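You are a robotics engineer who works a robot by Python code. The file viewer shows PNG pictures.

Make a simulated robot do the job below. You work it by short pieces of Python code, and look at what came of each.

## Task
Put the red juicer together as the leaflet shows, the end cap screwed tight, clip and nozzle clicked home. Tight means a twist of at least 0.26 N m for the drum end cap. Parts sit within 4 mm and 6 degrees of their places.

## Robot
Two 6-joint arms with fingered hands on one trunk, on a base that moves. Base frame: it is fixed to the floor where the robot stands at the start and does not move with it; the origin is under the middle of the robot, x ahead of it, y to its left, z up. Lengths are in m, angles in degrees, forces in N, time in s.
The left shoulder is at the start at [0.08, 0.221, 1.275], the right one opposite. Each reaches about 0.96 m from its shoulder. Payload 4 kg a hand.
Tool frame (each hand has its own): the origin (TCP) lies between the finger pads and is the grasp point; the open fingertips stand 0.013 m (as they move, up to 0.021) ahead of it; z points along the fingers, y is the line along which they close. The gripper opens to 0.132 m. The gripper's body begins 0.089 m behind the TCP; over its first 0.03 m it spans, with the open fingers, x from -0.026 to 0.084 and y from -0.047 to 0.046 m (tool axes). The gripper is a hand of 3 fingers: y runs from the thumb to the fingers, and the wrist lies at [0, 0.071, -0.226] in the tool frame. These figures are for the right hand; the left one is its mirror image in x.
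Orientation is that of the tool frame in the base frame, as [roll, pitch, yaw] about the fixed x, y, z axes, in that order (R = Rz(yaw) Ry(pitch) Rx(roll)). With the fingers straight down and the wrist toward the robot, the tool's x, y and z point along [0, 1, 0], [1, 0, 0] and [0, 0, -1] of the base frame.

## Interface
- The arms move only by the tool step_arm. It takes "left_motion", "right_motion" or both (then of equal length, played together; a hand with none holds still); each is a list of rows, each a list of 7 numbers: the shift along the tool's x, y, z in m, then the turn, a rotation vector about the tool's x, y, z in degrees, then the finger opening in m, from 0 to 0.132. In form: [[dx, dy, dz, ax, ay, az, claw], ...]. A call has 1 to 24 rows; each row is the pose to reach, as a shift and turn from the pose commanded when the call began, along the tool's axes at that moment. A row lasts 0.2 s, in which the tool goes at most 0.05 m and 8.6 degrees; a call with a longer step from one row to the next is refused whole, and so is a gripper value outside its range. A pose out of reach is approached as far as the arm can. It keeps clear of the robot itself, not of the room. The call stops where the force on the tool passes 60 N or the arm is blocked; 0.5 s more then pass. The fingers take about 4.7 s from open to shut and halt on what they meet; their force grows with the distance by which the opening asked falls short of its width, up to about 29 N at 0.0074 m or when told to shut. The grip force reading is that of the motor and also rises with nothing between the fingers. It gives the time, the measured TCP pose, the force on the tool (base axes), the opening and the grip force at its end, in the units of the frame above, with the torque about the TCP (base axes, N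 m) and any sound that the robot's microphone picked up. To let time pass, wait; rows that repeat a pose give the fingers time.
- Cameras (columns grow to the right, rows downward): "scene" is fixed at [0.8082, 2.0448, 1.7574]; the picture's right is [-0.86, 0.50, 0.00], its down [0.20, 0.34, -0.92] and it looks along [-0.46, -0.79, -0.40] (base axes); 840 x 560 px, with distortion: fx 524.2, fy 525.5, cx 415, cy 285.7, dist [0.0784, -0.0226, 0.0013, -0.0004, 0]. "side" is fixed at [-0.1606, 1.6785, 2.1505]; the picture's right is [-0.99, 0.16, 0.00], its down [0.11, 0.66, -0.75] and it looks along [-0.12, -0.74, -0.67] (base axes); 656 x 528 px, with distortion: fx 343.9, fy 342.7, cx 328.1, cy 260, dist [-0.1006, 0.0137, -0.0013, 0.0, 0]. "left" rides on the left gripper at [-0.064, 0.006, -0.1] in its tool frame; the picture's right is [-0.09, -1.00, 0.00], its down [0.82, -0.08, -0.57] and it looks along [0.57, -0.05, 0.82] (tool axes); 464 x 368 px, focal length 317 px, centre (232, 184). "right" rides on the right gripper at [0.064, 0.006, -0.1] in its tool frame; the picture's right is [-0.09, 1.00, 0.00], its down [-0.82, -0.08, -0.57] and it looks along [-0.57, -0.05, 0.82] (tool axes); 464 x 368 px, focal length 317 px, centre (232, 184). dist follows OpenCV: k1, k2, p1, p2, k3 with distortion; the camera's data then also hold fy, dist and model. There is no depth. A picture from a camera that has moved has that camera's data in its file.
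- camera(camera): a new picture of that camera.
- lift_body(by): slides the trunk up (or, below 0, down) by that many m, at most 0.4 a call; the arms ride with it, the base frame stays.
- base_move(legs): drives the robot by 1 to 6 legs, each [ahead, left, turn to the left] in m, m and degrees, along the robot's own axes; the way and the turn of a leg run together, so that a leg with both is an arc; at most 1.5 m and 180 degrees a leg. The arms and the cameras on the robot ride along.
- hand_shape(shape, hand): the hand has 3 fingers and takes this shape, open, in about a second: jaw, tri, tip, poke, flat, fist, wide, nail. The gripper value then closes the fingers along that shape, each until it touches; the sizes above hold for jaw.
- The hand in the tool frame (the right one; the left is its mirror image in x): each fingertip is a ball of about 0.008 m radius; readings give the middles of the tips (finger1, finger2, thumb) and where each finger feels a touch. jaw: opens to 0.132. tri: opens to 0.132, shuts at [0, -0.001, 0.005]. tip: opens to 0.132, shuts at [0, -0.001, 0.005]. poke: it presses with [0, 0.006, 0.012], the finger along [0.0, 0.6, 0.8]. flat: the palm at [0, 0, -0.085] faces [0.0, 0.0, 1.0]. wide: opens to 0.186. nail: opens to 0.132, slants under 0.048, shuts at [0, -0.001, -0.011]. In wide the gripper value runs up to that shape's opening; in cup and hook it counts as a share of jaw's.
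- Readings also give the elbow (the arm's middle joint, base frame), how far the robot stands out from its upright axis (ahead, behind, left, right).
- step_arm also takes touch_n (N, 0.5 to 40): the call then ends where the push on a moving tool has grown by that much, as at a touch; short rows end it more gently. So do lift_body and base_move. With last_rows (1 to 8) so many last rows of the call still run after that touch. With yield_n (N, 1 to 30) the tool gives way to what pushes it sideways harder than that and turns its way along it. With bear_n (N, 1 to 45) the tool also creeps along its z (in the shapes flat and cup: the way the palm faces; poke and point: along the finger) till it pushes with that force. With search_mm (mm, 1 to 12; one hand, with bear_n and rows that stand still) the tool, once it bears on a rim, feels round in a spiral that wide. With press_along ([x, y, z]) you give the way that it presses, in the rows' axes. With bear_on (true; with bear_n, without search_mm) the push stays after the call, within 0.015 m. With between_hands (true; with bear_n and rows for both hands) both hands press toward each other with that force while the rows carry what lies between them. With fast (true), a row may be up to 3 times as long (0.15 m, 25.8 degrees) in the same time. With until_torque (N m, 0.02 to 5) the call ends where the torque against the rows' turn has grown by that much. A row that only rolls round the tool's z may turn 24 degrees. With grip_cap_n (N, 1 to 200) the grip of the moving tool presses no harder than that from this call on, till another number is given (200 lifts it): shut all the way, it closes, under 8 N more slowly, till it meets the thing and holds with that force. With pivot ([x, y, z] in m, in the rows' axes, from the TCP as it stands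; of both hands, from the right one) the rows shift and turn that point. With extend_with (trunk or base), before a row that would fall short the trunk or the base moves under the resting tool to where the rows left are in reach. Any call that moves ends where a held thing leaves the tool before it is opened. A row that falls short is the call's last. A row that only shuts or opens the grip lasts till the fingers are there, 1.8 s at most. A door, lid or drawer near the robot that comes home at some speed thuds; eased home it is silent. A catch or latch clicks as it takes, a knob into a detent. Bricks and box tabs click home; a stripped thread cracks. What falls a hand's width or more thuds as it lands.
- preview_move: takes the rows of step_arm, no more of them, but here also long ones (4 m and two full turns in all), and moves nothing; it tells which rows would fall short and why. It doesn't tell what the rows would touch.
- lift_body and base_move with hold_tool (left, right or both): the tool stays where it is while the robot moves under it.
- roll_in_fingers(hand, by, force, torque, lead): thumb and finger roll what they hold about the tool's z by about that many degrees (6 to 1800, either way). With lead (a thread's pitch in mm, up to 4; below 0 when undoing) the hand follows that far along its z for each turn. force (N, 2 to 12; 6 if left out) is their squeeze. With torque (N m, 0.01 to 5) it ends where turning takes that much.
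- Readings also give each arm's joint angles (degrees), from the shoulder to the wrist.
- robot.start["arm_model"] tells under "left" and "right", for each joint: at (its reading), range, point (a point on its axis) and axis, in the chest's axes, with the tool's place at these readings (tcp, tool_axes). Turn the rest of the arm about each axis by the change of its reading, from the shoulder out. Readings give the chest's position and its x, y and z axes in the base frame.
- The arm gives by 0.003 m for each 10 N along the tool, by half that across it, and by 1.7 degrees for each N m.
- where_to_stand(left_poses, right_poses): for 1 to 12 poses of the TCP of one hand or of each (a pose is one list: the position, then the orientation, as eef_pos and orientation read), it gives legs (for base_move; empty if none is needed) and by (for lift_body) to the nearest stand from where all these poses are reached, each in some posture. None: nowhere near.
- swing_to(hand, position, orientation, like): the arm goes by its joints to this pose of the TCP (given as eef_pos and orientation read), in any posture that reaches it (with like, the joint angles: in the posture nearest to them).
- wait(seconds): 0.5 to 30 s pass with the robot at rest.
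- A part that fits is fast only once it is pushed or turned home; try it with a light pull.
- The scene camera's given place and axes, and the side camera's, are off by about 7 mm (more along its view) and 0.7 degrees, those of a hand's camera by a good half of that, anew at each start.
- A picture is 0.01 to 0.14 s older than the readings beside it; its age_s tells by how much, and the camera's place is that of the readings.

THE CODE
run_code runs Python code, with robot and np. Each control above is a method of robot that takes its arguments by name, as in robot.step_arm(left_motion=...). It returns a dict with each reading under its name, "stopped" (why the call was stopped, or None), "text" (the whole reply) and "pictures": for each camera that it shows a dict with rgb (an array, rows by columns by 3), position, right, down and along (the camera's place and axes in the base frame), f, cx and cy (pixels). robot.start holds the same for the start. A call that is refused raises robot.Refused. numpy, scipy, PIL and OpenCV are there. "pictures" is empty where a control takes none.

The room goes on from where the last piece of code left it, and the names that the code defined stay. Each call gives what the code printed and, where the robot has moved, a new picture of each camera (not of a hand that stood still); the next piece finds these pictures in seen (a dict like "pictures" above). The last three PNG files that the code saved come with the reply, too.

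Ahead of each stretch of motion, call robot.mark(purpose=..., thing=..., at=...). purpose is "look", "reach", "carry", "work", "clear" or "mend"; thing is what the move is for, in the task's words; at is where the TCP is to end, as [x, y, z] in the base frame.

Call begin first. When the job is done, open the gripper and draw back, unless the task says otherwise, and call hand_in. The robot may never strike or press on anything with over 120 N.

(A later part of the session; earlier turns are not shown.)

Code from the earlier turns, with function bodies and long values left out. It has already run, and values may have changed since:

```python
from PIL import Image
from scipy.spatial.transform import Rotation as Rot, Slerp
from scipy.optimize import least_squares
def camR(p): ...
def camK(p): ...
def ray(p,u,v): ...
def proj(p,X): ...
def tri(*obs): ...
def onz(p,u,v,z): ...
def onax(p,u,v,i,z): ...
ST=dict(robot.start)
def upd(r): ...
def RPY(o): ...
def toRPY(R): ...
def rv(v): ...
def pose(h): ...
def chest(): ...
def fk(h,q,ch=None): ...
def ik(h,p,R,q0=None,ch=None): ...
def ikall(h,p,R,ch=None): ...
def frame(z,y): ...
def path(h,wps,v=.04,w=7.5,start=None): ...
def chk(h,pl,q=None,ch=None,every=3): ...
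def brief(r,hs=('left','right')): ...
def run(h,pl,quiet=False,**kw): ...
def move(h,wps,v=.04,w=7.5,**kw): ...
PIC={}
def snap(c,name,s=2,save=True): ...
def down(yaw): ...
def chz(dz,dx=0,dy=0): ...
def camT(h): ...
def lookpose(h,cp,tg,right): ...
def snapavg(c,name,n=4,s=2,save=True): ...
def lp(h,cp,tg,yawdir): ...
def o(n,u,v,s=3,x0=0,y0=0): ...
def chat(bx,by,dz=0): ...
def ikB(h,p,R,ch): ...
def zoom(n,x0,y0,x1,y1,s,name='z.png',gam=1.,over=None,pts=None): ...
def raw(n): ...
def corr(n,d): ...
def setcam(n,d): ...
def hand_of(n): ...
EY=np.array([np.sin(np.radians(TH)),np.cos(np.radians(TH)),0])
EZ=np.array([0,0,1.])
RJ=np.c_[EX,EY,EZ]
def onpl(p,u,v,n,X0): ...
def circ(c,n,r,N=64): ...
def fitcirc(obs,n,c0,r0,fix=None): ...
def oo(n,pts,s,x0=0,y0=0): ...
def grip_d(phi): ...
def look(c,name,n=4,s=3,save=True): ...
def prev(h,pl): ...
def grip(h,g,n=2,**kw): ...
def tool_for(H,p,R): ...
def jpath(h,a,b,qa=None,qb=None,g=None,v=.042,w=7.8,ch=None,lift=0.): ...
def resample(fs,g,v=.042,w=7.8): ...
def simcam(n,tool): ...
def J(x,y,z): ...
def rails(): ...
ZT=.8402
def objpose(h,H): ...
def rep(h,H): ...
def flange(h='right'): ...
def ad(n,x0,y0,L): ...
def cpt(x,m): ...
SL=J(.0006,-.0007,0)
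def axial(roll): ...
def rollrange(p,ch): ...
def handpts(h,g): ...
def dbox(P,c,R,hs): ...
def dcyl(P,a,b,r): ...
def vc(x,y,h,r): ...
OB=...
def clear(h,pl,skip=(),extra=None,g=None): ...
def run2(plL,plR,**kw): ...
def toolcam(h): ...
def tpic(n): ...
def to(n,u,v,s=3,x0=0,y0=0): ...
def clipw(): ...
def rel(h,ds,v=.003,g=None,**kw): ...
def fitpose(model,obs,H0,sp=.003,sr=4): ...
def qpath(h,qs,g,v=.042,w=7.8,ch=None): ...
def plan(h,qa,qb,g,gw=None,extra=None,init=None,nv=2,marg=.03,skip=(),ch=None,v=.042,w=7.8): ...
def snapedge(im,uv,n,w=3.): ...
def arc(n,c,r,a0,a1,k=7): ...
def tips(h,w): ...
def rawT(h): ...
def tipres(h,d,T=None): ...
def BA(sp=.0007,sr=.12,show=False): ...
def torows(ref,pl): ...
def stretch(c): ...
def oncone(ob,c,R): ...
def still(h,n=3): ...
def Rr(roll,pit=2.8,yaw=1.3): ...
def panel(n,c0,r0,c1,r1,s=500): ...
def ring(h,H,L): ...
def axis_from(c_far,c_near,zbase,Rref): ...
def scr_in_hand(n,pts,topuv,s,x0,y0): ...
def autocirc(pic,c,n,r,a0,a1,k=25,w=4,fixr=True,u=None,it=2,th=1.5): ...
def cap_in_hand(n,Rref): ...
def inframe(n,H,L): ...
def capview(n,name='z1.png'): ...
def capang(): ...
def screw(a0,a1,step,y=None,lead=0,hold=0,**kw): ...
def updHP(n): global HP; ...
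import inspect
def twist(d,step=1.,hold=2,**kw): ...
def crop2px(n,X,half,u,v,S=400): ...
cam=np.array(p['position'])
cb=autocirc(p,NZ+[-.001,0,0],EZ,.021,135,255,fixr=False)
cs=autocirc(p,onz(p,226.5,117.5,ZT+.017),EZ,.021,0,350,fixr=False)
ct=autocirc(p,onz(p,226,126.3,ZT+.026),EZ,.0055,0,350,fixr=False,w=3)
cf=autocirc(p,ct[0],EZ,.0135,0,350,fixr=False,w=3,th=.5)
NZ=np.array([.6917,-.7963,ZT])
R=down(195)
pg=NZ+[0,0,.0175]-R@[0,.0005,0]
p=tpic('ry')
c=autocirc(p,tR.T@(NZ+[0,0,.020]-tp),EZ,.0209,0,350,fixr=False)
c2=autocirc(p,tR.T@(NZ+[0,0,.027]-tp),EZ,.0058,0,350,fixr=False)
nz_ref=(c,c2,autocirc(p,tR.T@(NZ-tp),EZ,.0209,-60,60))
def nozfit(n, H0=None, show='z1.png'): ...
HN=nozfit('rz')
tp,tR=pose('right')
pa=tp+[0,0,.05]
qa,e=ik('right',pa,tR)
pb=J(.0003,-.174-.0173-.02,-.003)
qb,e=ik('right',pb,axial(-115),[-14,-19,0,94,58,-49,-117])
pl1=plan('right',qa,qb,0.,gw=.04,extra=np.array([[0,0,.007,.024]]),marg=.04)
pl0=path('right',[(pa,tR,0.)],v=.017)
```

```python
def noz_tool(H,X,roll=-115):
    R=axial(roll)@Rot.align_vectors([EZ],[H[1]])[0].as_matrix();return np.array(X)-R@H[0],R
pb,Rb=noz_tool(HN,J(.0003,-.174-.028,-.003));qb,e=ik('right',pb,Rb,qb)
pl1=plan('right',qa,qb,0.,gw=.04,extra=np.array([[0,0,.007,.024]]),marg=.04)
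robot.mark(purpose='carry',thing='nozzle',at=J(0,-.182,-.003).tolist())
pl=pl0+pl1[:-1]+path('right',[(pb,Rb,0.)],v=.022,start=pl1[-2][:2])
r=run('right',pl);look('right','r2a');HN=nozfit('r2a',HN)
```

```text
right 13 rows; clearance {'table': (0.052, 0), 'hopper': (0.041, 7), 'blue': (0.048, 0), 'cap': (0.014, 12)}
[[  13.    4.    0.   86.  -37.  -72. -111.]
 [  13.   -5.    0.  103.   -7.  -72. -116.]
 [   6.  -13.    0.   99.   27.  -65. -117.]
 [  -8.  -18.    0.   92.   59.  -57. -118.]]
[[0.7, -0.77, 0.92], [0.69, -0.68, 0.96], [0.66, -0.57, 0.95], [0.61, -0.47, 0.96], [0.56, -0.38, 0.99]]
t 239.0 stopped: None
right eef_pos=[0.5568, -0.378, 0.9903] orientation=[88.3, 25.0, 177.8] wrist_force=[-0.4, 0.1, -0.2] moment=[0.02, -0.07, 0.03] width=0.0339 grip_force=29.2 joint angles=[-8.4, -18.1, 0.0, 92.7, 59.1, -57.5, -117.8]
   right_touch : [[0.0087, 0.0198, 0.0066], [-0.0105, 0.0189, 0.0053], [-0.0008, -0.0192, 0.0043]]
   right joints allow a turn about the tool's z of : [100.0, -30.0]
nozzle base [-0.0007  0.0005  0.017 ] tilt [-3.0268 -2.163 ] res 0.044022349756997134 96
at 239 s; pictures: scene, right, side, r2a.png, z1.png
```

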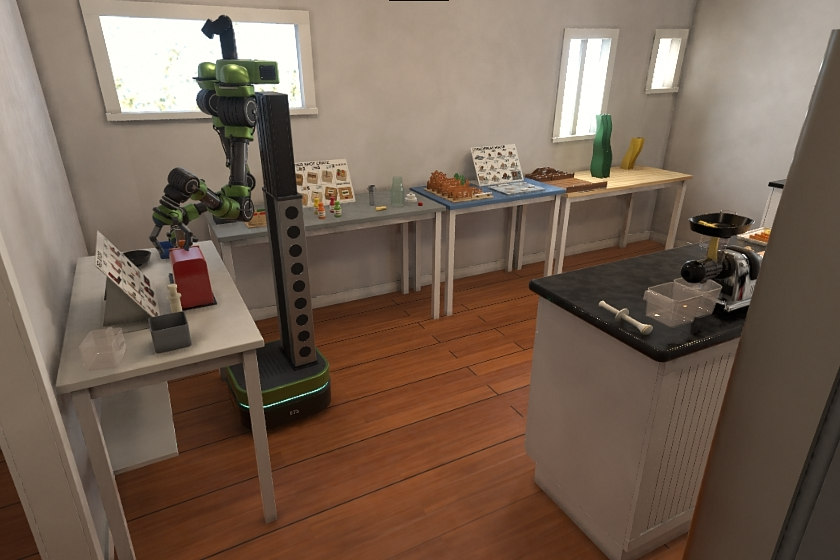

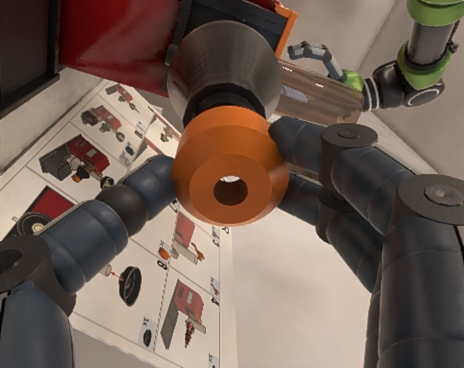

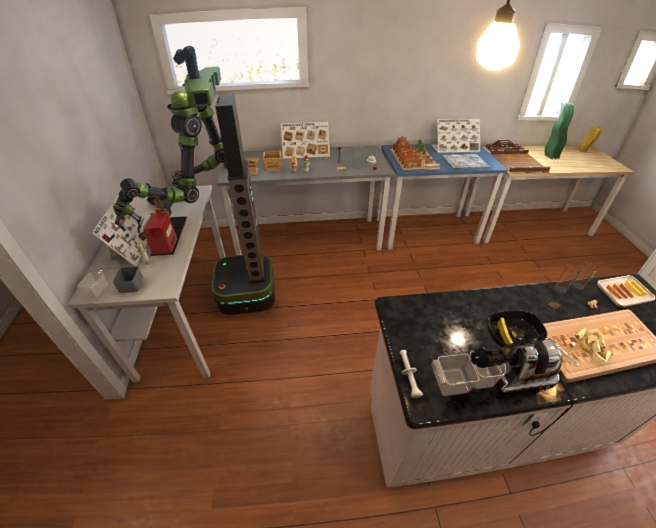

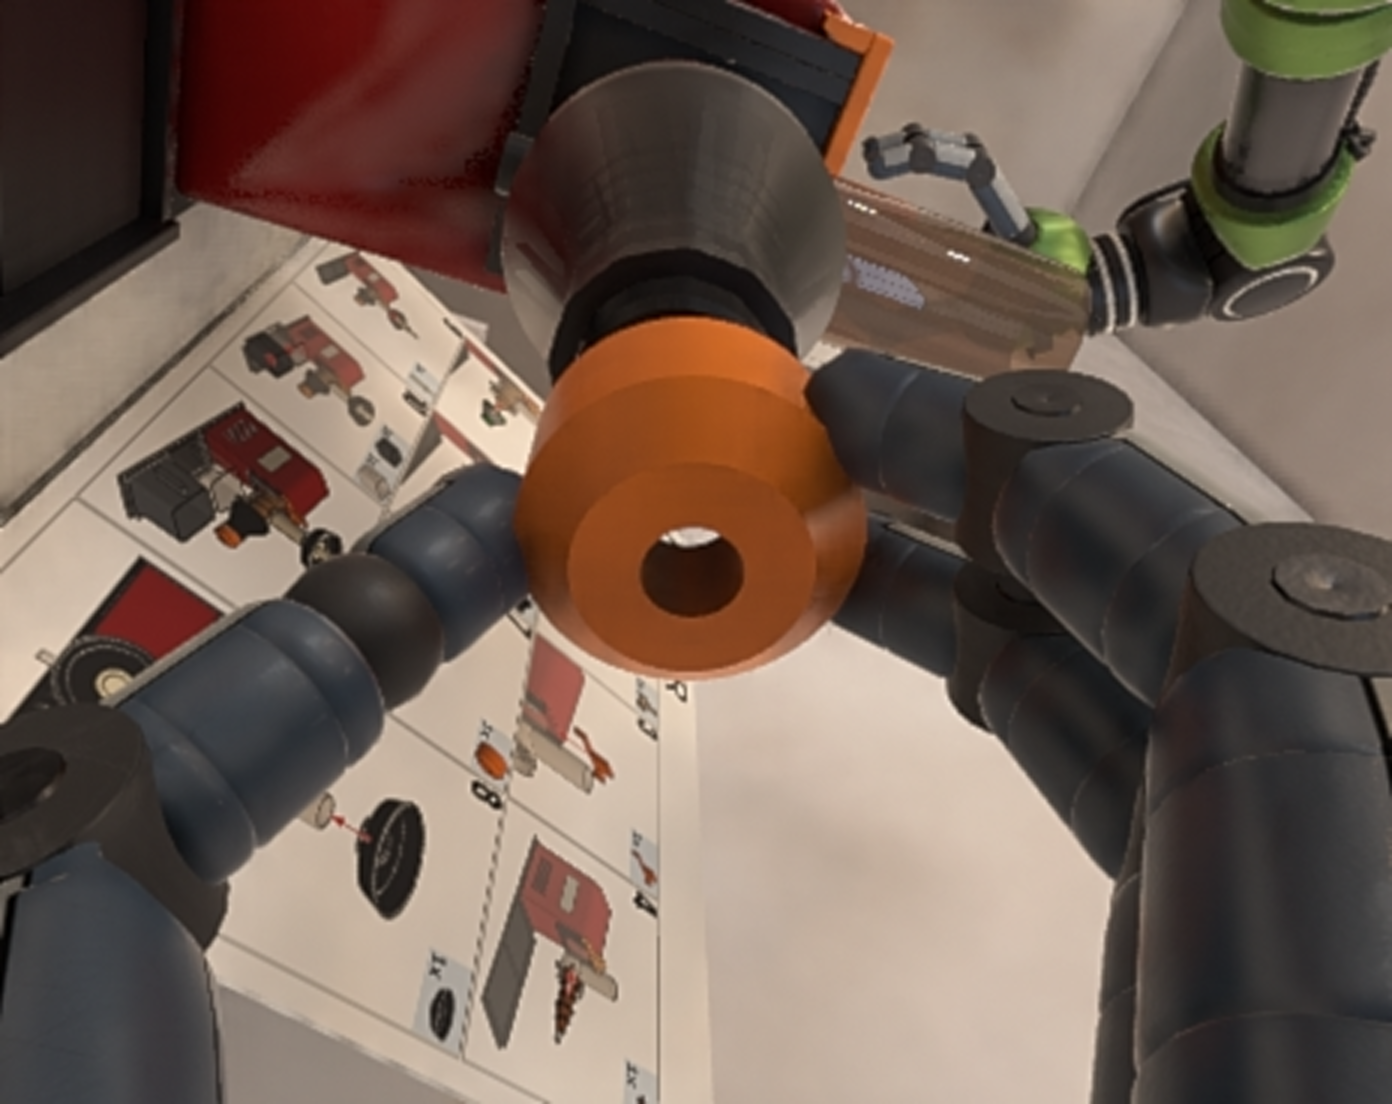

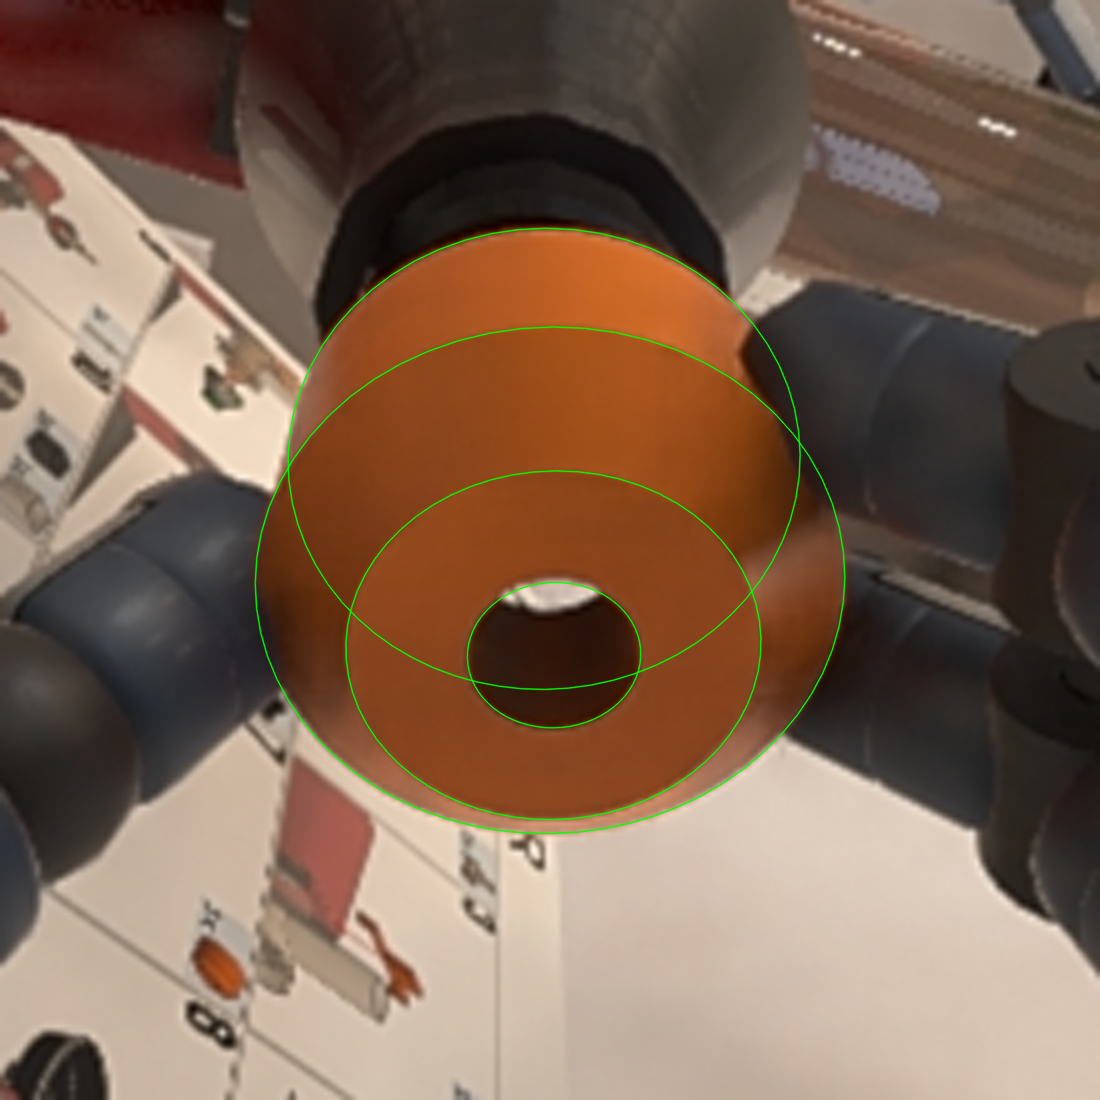

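```python
p=PIC['rv'];cam=np.array(p['position'])
h_=autocirc(p,onpl(p,227,140.5,EY,J(0,-.174,0)),EY,.011,0,350,fixr=False,w=3,th=.7);print(h_)
tip=cam+(h_[0]-cam)*.01101/h_[1];print('tip',RJ.T@(tip-SL))
CM=[]
for uv,r_,d,a0,a1 in [((227,132),.0212,.010,0,350),((228,76),.038,.06,-200,20)]:
    k=autocirc(p,onpl(p,*uv,EY,tip+d*EY),EY,r_,a0,a1,fixr=False,w=5,th=.7,k=40,it=3)
    # scale along the ray so that it lies on the axis
    s=least_squares(lambda x:np.cross(cam+(k[0]-cam)*x[0]-tip,EY)*1000,[1.]);c=cam+(k[0]-cam)*s.x[0];print(k,(c-tip)@EY,k[1]*s.x[0],s.fun);CM.append(((c-tip)@EY,k[1]*s.x[0]))
a=zoom(p,150,0,310,190,5,None,.5,over=[circ(tip,EY,.011)]+[circ(tip+d*EY,EY,r_) for d,r_ in CM])
p=PIC['r2a'];cam=np.array(p['position']);ov=[]
for (d,r_),aa in zip(CM,[(-75,75),(-115,115)]):
    k=autocirc(p,J(.0003,-.174+d,-.003),EY,r_,*aa,fixr=False,w=5,th=.7,k=40,it=3,u=pose('right')[1][:,0]);c=cam+(k[0]-cam)*r_/k[1];print(k[1:],RJ.T@(k[0]-SL),RJ.T@(c-d*EY-SL));ov.append(circ(k[0],EY,k[1]))
    k=autocirc(p,J(.0003,-.174+d,-.003),EY,r_,*aa,fixr=True,w=5,th=.7,k=40,it=3,u=pose('right')[1][:,0]);print(k[1:],RJ.T@(k[0]-SL))
b=zoom(p,150,0,310,190,5,None,.5,over=ov);Image.fromarray(np.hstack([a,b])).save('z1.png')
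tp,tR=pose('right');print('nozzle base',RJ.T@(tp+tR@HN[0]-SL),RJ.T@tR@HN[1])
```

```text
(array([ 0.5581, -0.3353,  0.9905]), np.float64(0.01082544313076232), 0.04, 25)
tip [-0.0007 -0.1718 -0.0064]
(array([ 0.5592, -0.3232,  0.9895]), np.float64(0.021364744867648243), 0.2, 40) 0.010160067194792326 0.021389440901216847 [ 0.0011 -0.0001 -0.0032]
(array([ 0.5571, -0.273 ,  0.9982]), np.float64(0.040123162103494064), 0.43, 38) 0.09199140425367569 0.046933577910171026 [ 0.6661 -0.0389 -2.2649]
(np.float64(0.021174971023064787), 0.14, 40) [ 0.0013 -0.1638 -0.0035] [ 0.0019 -0.1725 -0.0032]
(np.float64(0.021389440901216847), 0.14, 40) [ 0.0015 -0.1638 -0.0033]
(np.float64(0.046235206565037754), 0.92, 39) [-0.002  -0.082  -0.0023] [-0.0011 -0.1705 -0.0019]
(np.float64(0.046933577910171026), 0.77, 39) [-0.001  -0.082  -0.0026]
nozzle base [-0.     -0.1997 -0.0043] [0.0314 0.9994 0.015 ]
at 239 s; pictures: z1.png
```

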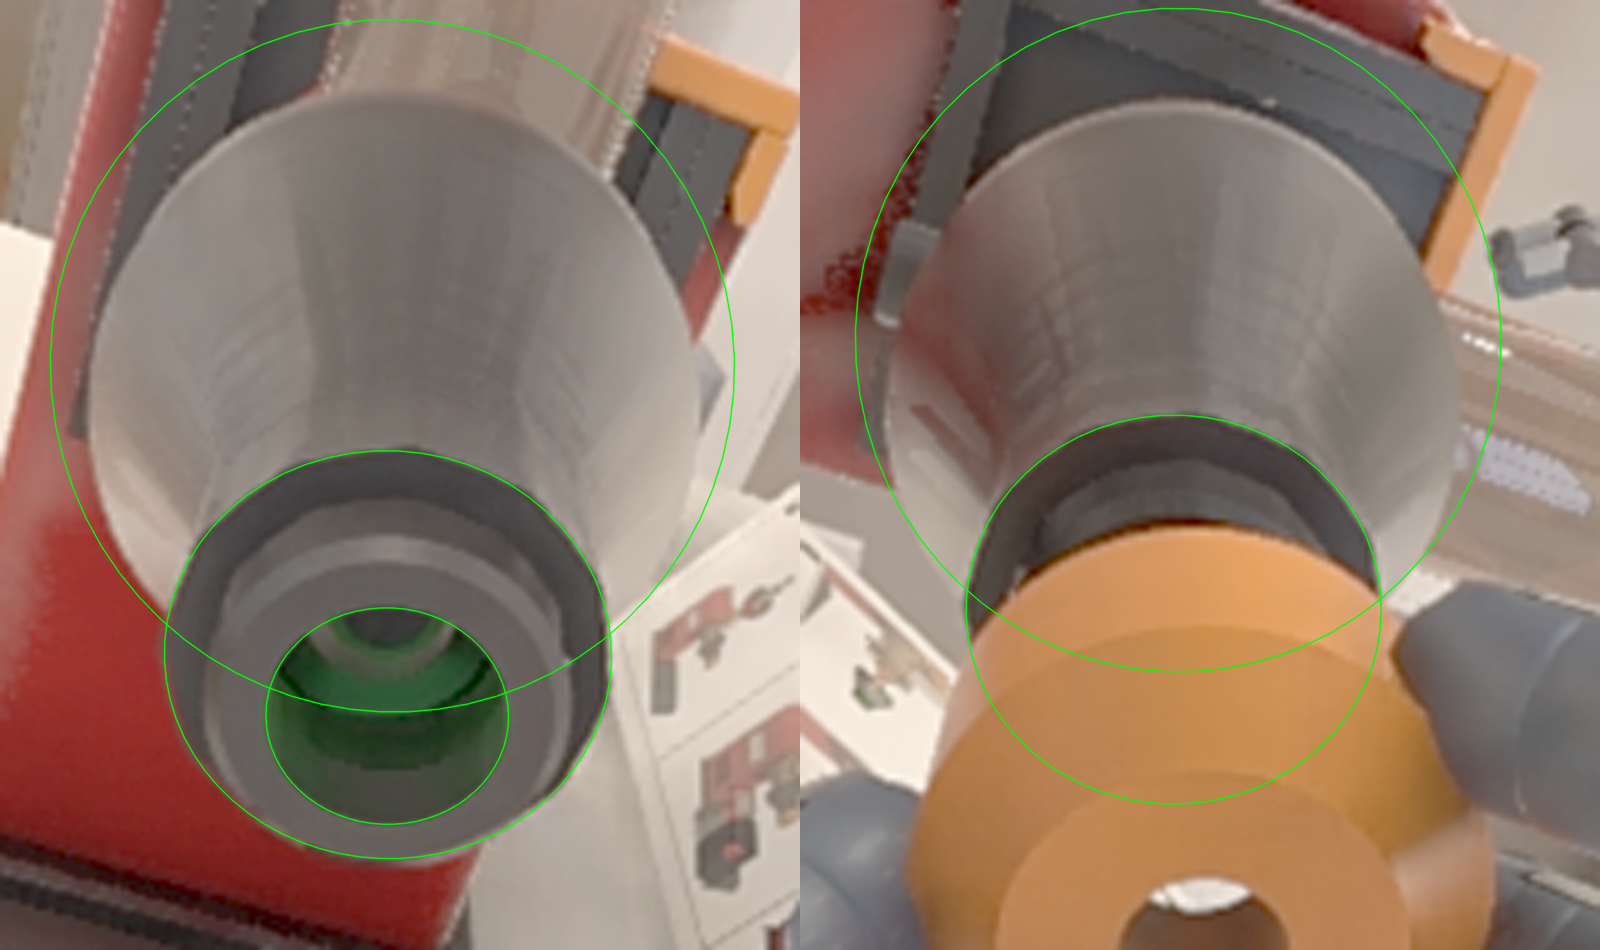

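```python
for n,uv,uve in [('rv',(229,79),(229,18.5)),('r2a',(225,76),(225,20.3)),('rr',(226,100),(226,29))]:
    p=PIC[n];cam=np.array(p['position']);c0=onpl(p,*uv,EY,J(0,-.12,0));r0_=np.linalg.norm(onpl(p,*uve,EY,J(0,-.12,0))-c0)
    k=autocirc(p,c0,EY,r0_,-110,110,fixr=False,w=5,th=.7,k=50,it=4,u=-np.array(p['down']));c=cam+(k[0]-cam)*.038/k[1];print(n,k[1:],RJ.T@(k[0]-SL),RJ.T@(c-SL))
TIP=np.array([.0013,-.1735,-.0033])
pb,Rb=noz_tool(HN,J(TIP[0],TIP[1]-.006,TIP[2]))
r=move('right',[(pb,Rb,0.)],v=.007)
look('right','r2b',save=False);HN=nozfit('r2b',HN,None)
p=PIC['r2b'];cam=np.array(p['position']);tp,tR=pose('right');print('nozzle base',RJ.T@(tp+tR@HN[0]-SL),RJ.T@tR@HN[1])
k=autocirc(p,J(TIP[0],-.1638,TIP[2]),EY,.0214,-60,60,w=5,th=.7,k=40,it=3,u=tR[:,0]);print(k[1:],RJ.T@(k[0]-SL))
zoom(p,130,0,330,240,5,'z1.png',.5,over=[circ(k[0],EY,k[1]),circ(tp+tR@HN[0]+EY*((k[0]-tp-tR@HN[0])@EY),EY,.0214)])
```

```text
rv (np.float64(0.03382946746086909), 0.29, 50) [-0.0038 -0.12    0.0038] [-0.0016 -0.0978 -0.0029]
r2a (np.float64(0.03366223116867634), 0.16, 50) [-0.0074 -0.12   -0.0059] [-0.0007 -0.0948 -0.0031]
rr (np.float64(0.0285804022934824), 0.39, 50) [-0.016  -0.12   -0.0063] [-0.0005 -0.0769 -0.0017]
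t 240.0 stopped: None
right eef_pos=[0.5588, -0.3575, 0.9903] orientation=[89.1, 24.9, 179.4] wrist_force=[0.8, 0.1, 0.4] moment=[-0.03, 0.0, -0.01] width=0.0337 grip_force=29.2 joint angles=[-12.7, -16.4, 0.0, 92.2, 57.3, -55.7, -114.7]
   right_touch : [[0.009, 0.0204, 0.0066], [-0.0103, 0.019, 0.0046], [0.0002, -0.0192, 0.0038]]
   right joints allow a turn about the tool's z of : [100.0, -30.0]
nozzle base [-0.0006  0.0004  0.017 ] tilt [-2.928  -2.2378] res 0.04089934560746328 96
nozzle base [ 0.0004 -0.1792 -0.0047] [0.0084 1.     0.0003]
(0.0214, 0.15, 40) [ 0.0008 -0.1638 -0.0038]
at 240 s; pictures: scene, right, side, z1.png
```

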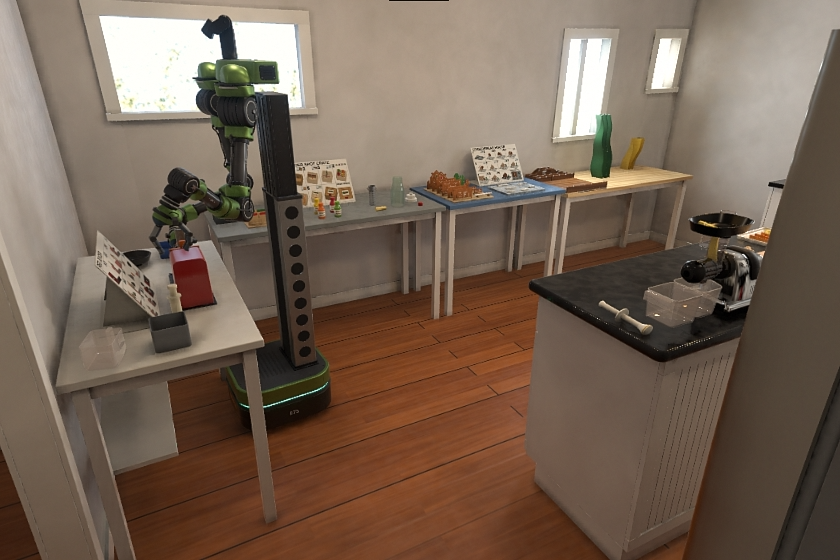

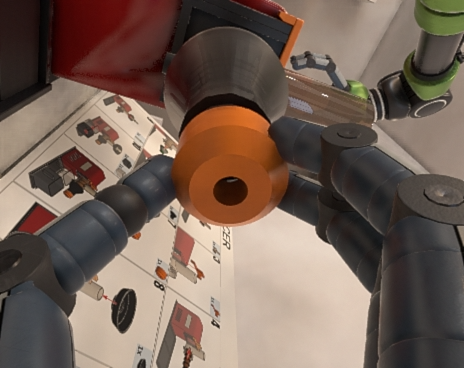

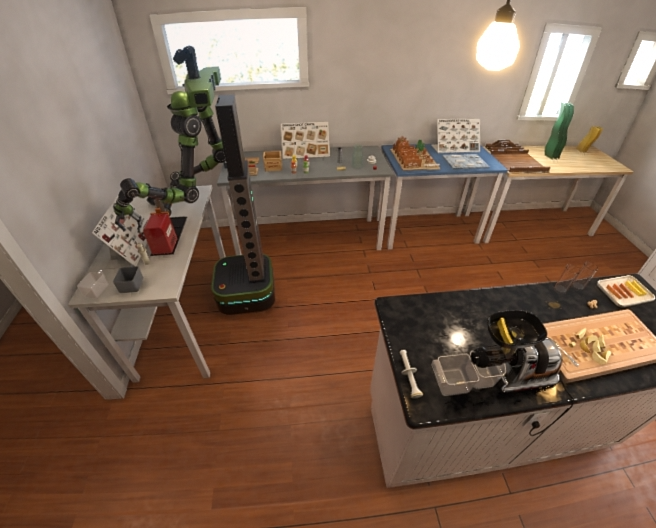

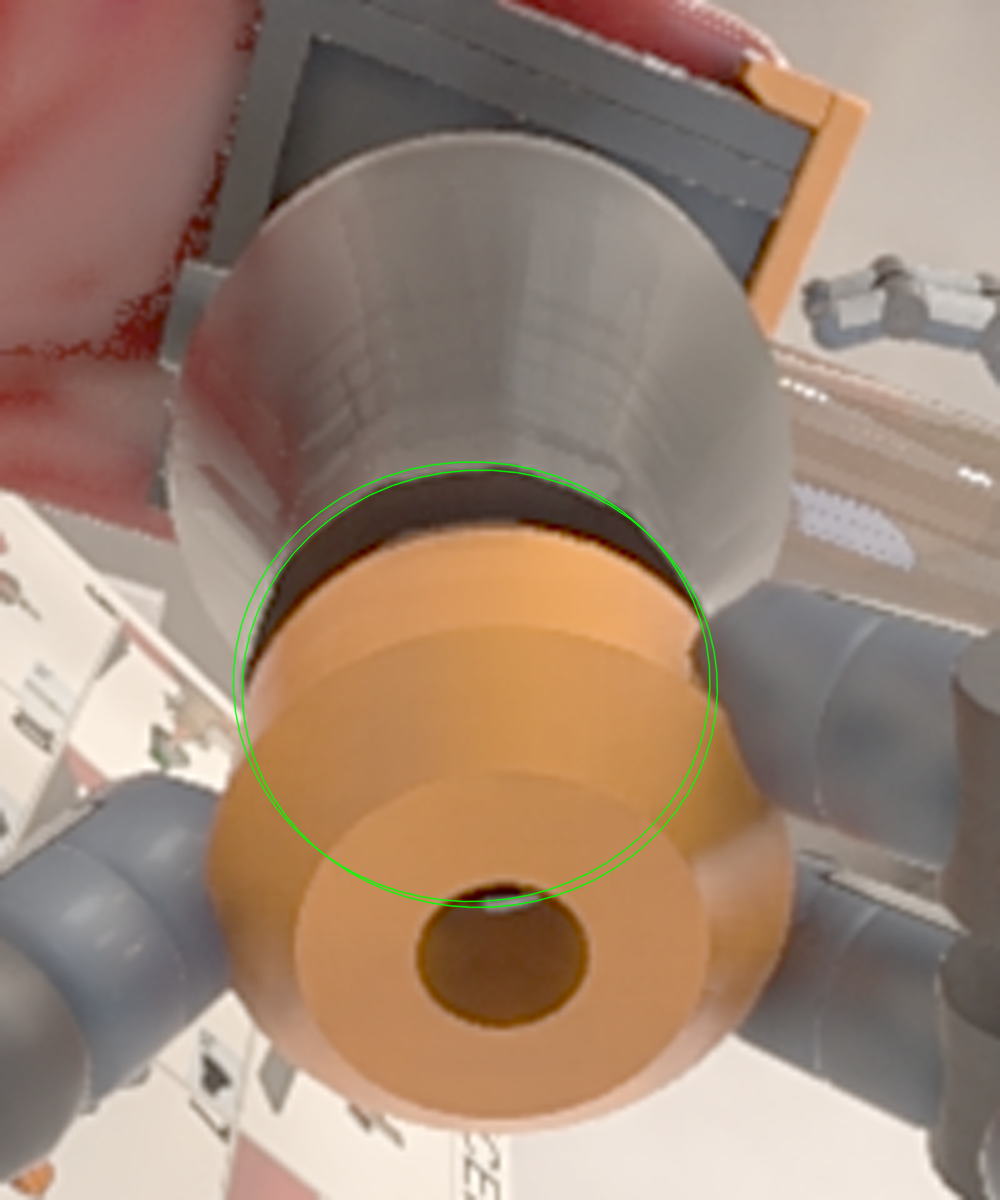

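```python
robot.mark(purpose='work',thing='nozzle',at=(tp+.016*EY).tolist())
def nrep():
    tp,tR=pose('right');print('nozzle base',RJ.T@(tp+tR@HN[0]-SL),'axis',RJ.T@tR@HN[1],'F',RJ.T@ST['right_wrist_force'],'M',RJ.T@ST['right_moment'])
r=rel('right',[[.0004,.003,.0009],[.0004,.018,.0009]],v=.0015,touch_n=7);print(r.get('heard'))
look('right','r2c',save=False);HN=nozfit('r2c',HN);nrep()
```

```text
t 243.0 stopped: stopped in row 12 (right hand): the force on the tool changed by as much as was asked; the commanded pose now lies on the row's line, as far along as the tool got
right eef_pos=[0.5586, -0.3477, 0.9927] orientation=[89.1, 24.9, 179.4] wrist_force=[0.7, -3.1, -1.1] moment=[0.05, 0.04, -0.03] width=0.0338 grip_force=28.9 joint angles=[-14.9, -16.1, 0.0, 91.9, 57.0, -54.0, -113.1]
   right_touch : [[0.0087, 0.0194, 0.0064], [-0.0099, 0.0192, 0.0049], [-0.0012, -0.0191, 0.0047]]
   right joints allow a turn about the tool's z of : [110.0, -30.0]
   stopped in row 12 (right hand) : the force on the tool changed by as much as was asked; the commanded pose now lies on the row's line, as far along as the tool got
None
nozzle base [-0.0006  0.0002  0.0169] tilt [-2.9357 -2.062 ] res 0.037253776928598825 96
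nozzle base [-0.0002 -0.1694 -0.0024] axis [0.0072 1.     0.0032] F [ 0.8794 -3.054  -1.1   ] M [ 0.0476  0.0428 -0.03  ]
at 243 s; pictures: scene, right, side, z1.png
```

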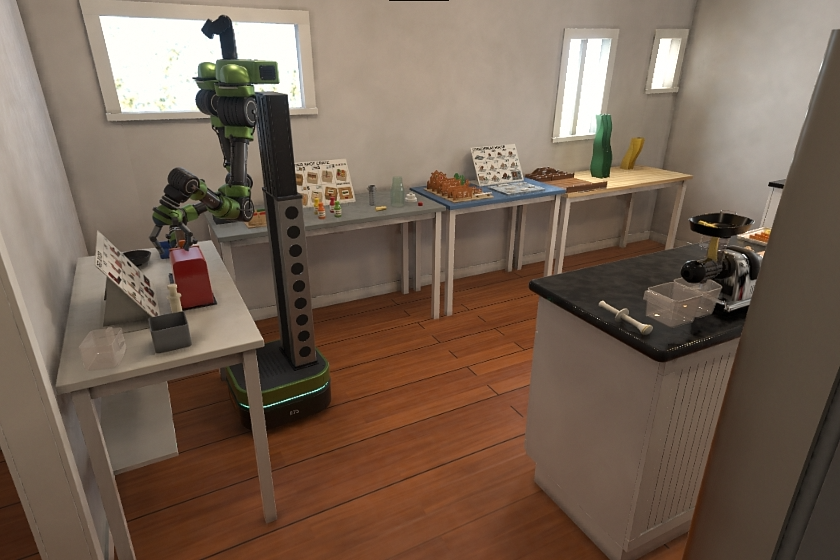

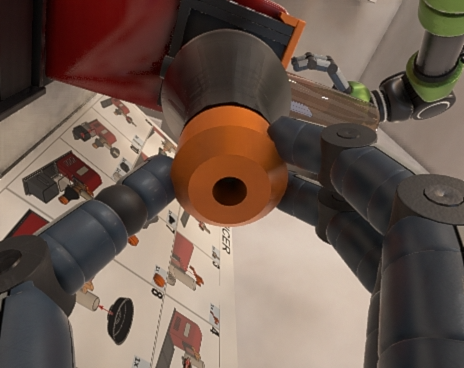

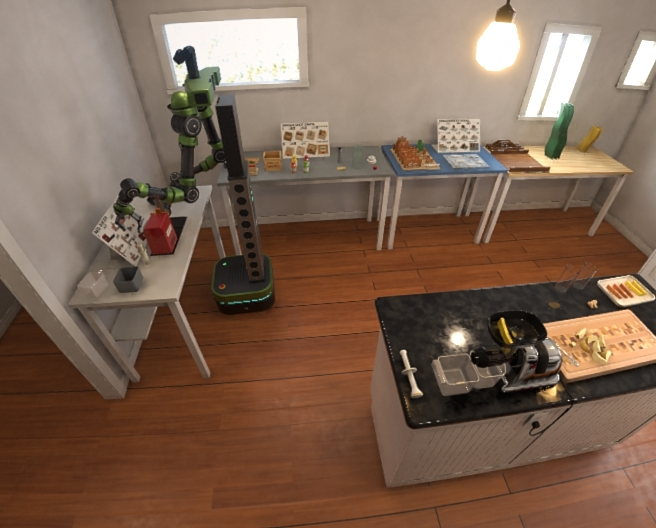

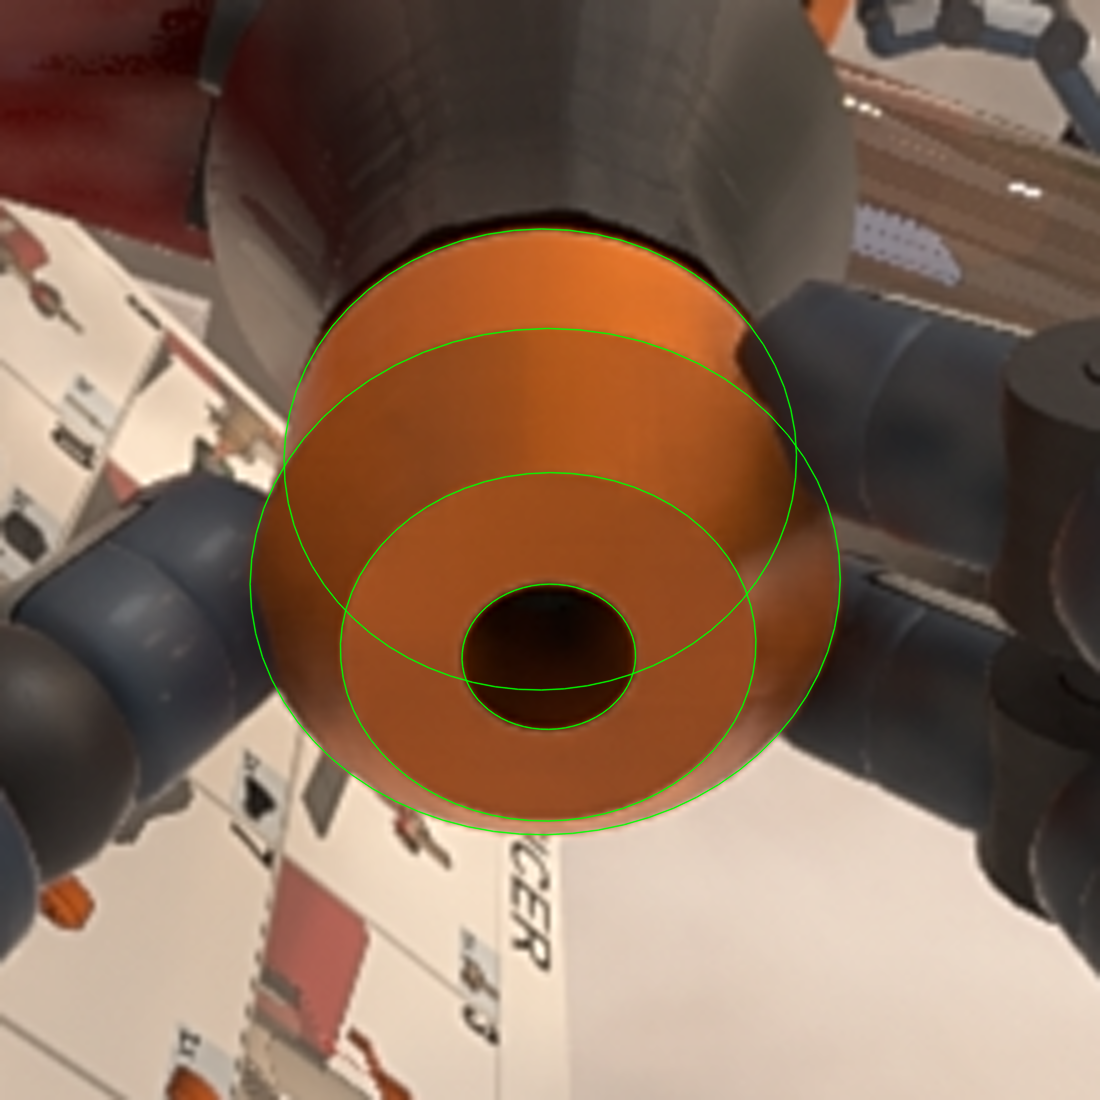

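```python
r=rel('right',[[.0003,.011,-.0003]],v=.001,touch_n=17);print(r.get('heard'))
look('right','r2d',save=False);HN=nozfit('r2d',HN);nrep()
```

```text
t 245.7 stopped: None
right eef_pos=[0.5599, -0.3429, 0.9922] orientation=[89.0, 25.0, 179.5] wrist_force=[0.2, -11.9, 0.2] moment=[0.01, 0.01, 0.07] width=0.0341 grip_force=29.3 joint angles=[-16.4, -15.7, 0.0, 91.8, 56.6, -52.8, -111.9]
   right_touch : [[0.009, 0.0185, 0.0057], [-0.0104, 0.0191, 0.0049], [-0.0013, -0.0192, 0.0044]]
   right joints allow a turn about the tool's z of : [110.0, -30.0]
   heard : snap
snap
nozzle base [-0.0006  0.0002  0.0167] tilt [-2.2762 -1.9897] res 0.042688220613199074 96
nozzle base [ 0.0007 -0.1648 -0.0029] axis [-0.0062  1.      0.0011] F [  0.8928 -11.8681   0.2   ] M [0.0094 0.0106 0.07  ]
at 246 s; pictures: scene, right, side, z1.png
```

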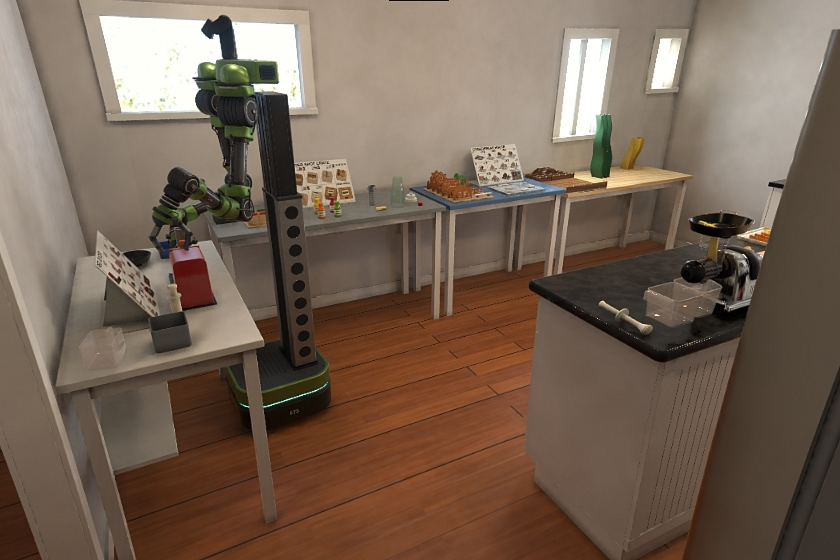

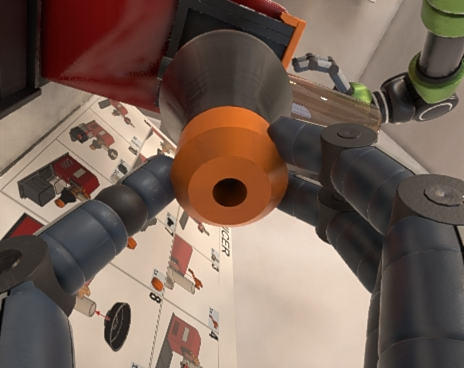

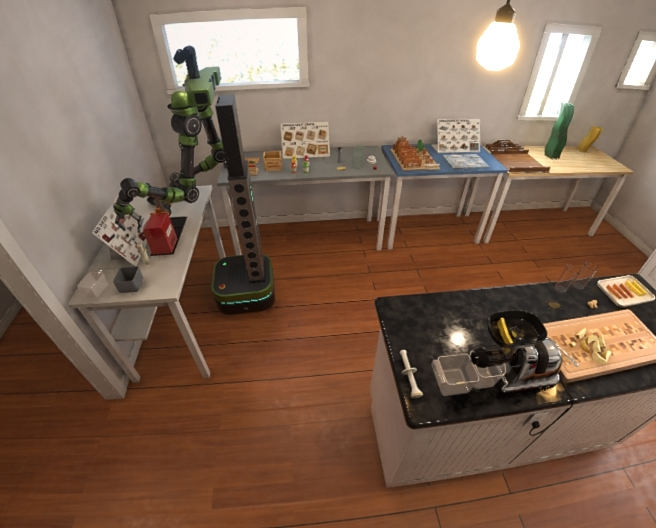

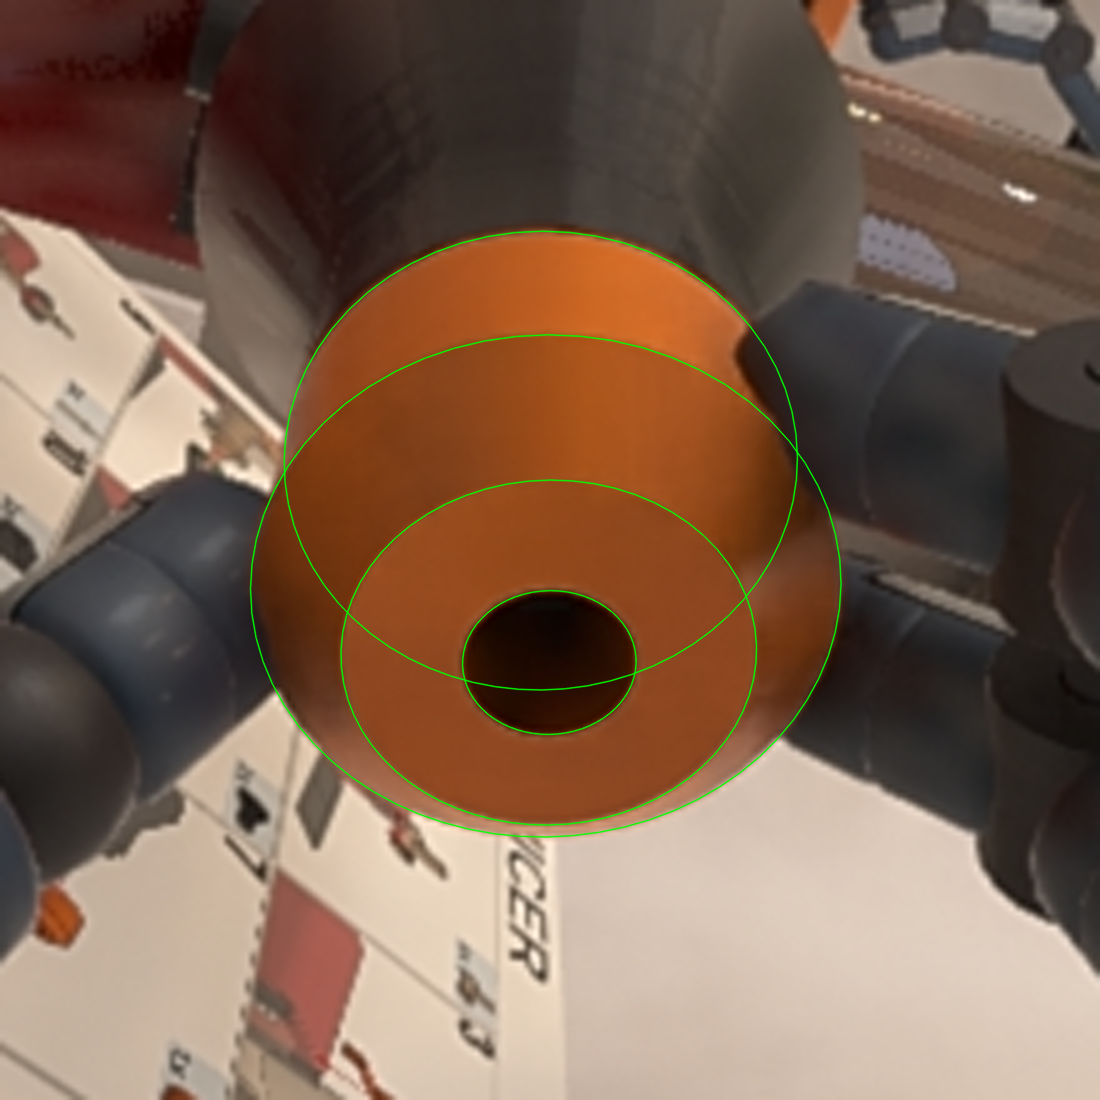

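```python
r=rel('right',[[0,-.0068,0]],v=.0015);nrep()
# hopper: outer rim in several views
def edgeobs(n,c,nrm,r_,a0=0,a1=355,k=48,w=4,th=2,u=None):
    pic=PIC[n];nrm=np.array(nrm,float);u=np.array([1.,0,0] if u is None else u);u=u-nrm*(u@nrm);u/=np.linalg.norm(u);v=np.cross(nrm,u);ob=[]
    for a_ in np.radians(np.linspace(a0,a1,k)):
        d=u*np.cos(a_)+v*np.sin(a_);p0,p1=proj(pic,[c+r_*d,c+r_*d+.001*np.cross(nrm,d)]);tg=p1-p0
        if not(5<p0[0]<458 and 5<p0[1]<362): continue
        uv,g=snapedge(pic['rgb'],p0,np.array([tg[1],-tg[0]]),w)
        if g>th: ob.append((pic,*uv))
    return ob
obs=oo('rw',[(670,90),(850,165),(931,360),(860,610),(700,735),(540,767),(400,725),(281,470),(340,280),(480,145)],3)+oo('rC',[(790,437),(942,560),(880,672),(760,707),(615,590),(680,478)],3)
c,r_,res=fitcirc(obs,EZ,[.738,-.638,ZT+.035],.07);print(c,c[2]-ZT,r_,res)
HC,HR=c,r_
zoom('rw',70,10,330,270,5,'z1.png',.5,over=[circ(c,EZ,r_)])
for n,p in PIC.items():
    uv=proj(p,[c])[0];d=(c-np.array(p['position']))@np.array(p['along'])
    if d>0 and 0<uv[0]<464 and 0<uv[1]<368: print(n,uv,d,np.array(p['position']))
```

```text
t 246.9 stopped: None
right eef_pos=[0.5595, -0.3423, 0.9924] orientation=[89.2, 25.0, 179.6] wrist_force=[0.0, -2.6, -1.3] moment=[-0.03, 0.04, 0.02] width=0.0339 grip_force=29.2 joint angles=[-15.9, -15.8, 0.0, 91.8, 56.8, -53.2, -112.4]
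   right_touch : [[0.0091, 0.0192, 0.0065], [-0.0104, 0.019, 0.0054], [-0.0017, -0.0189, 0.0038]]
   right joints allow a turn about the tool's z of : [110.0, -30.0]
nozzle base [ 0.0003 -0.1642 -0.0027] axis [-0.0065  1.     -0.002 ] F [ 0.1515 -2.5956 -1.3   ] M [-0.0323  0.0382  0.02  ]
[ 0.7317 -0.6427  0.8933] 0.05309777151563255 0.07047281913302714 [ 0.1 -1.5 -1.8  4.2  0.7 -1.8 -2.  -0.3  1.1  0.8  2.  -0.8  0.1 -0.7  0.1 -0.2]
r0 [406.6976 156.5493] 0.9085609219540484 [ 0.2771 -0.1422  1.6836]
rB [45.0283 62.7371] 0.30165354035984354 [ 0.5745 -0.5656  1.2177]
rC [259.7732 195.6141] 0.40817791642683615 [ 0.5745 -0.8385  1.2175]
rD [  7.1197 126.0614] 0.29646137683042706 [ 0.4905 -0.6883  1.1666]
rM [227.4942 338.6072] 0.3730923232937911 [ 0.3539 -0.5563  1.0418]
rN [102.2844 247.2246] 0.24618876238853588 [ 0.5535 -0.5044  1.0425]
rw [220.4394 161.5193] 0.18789357898233228 [ 0.6276 -0.6995  1.0399]
at 247 s; pictures: scene, side, z1.png
```

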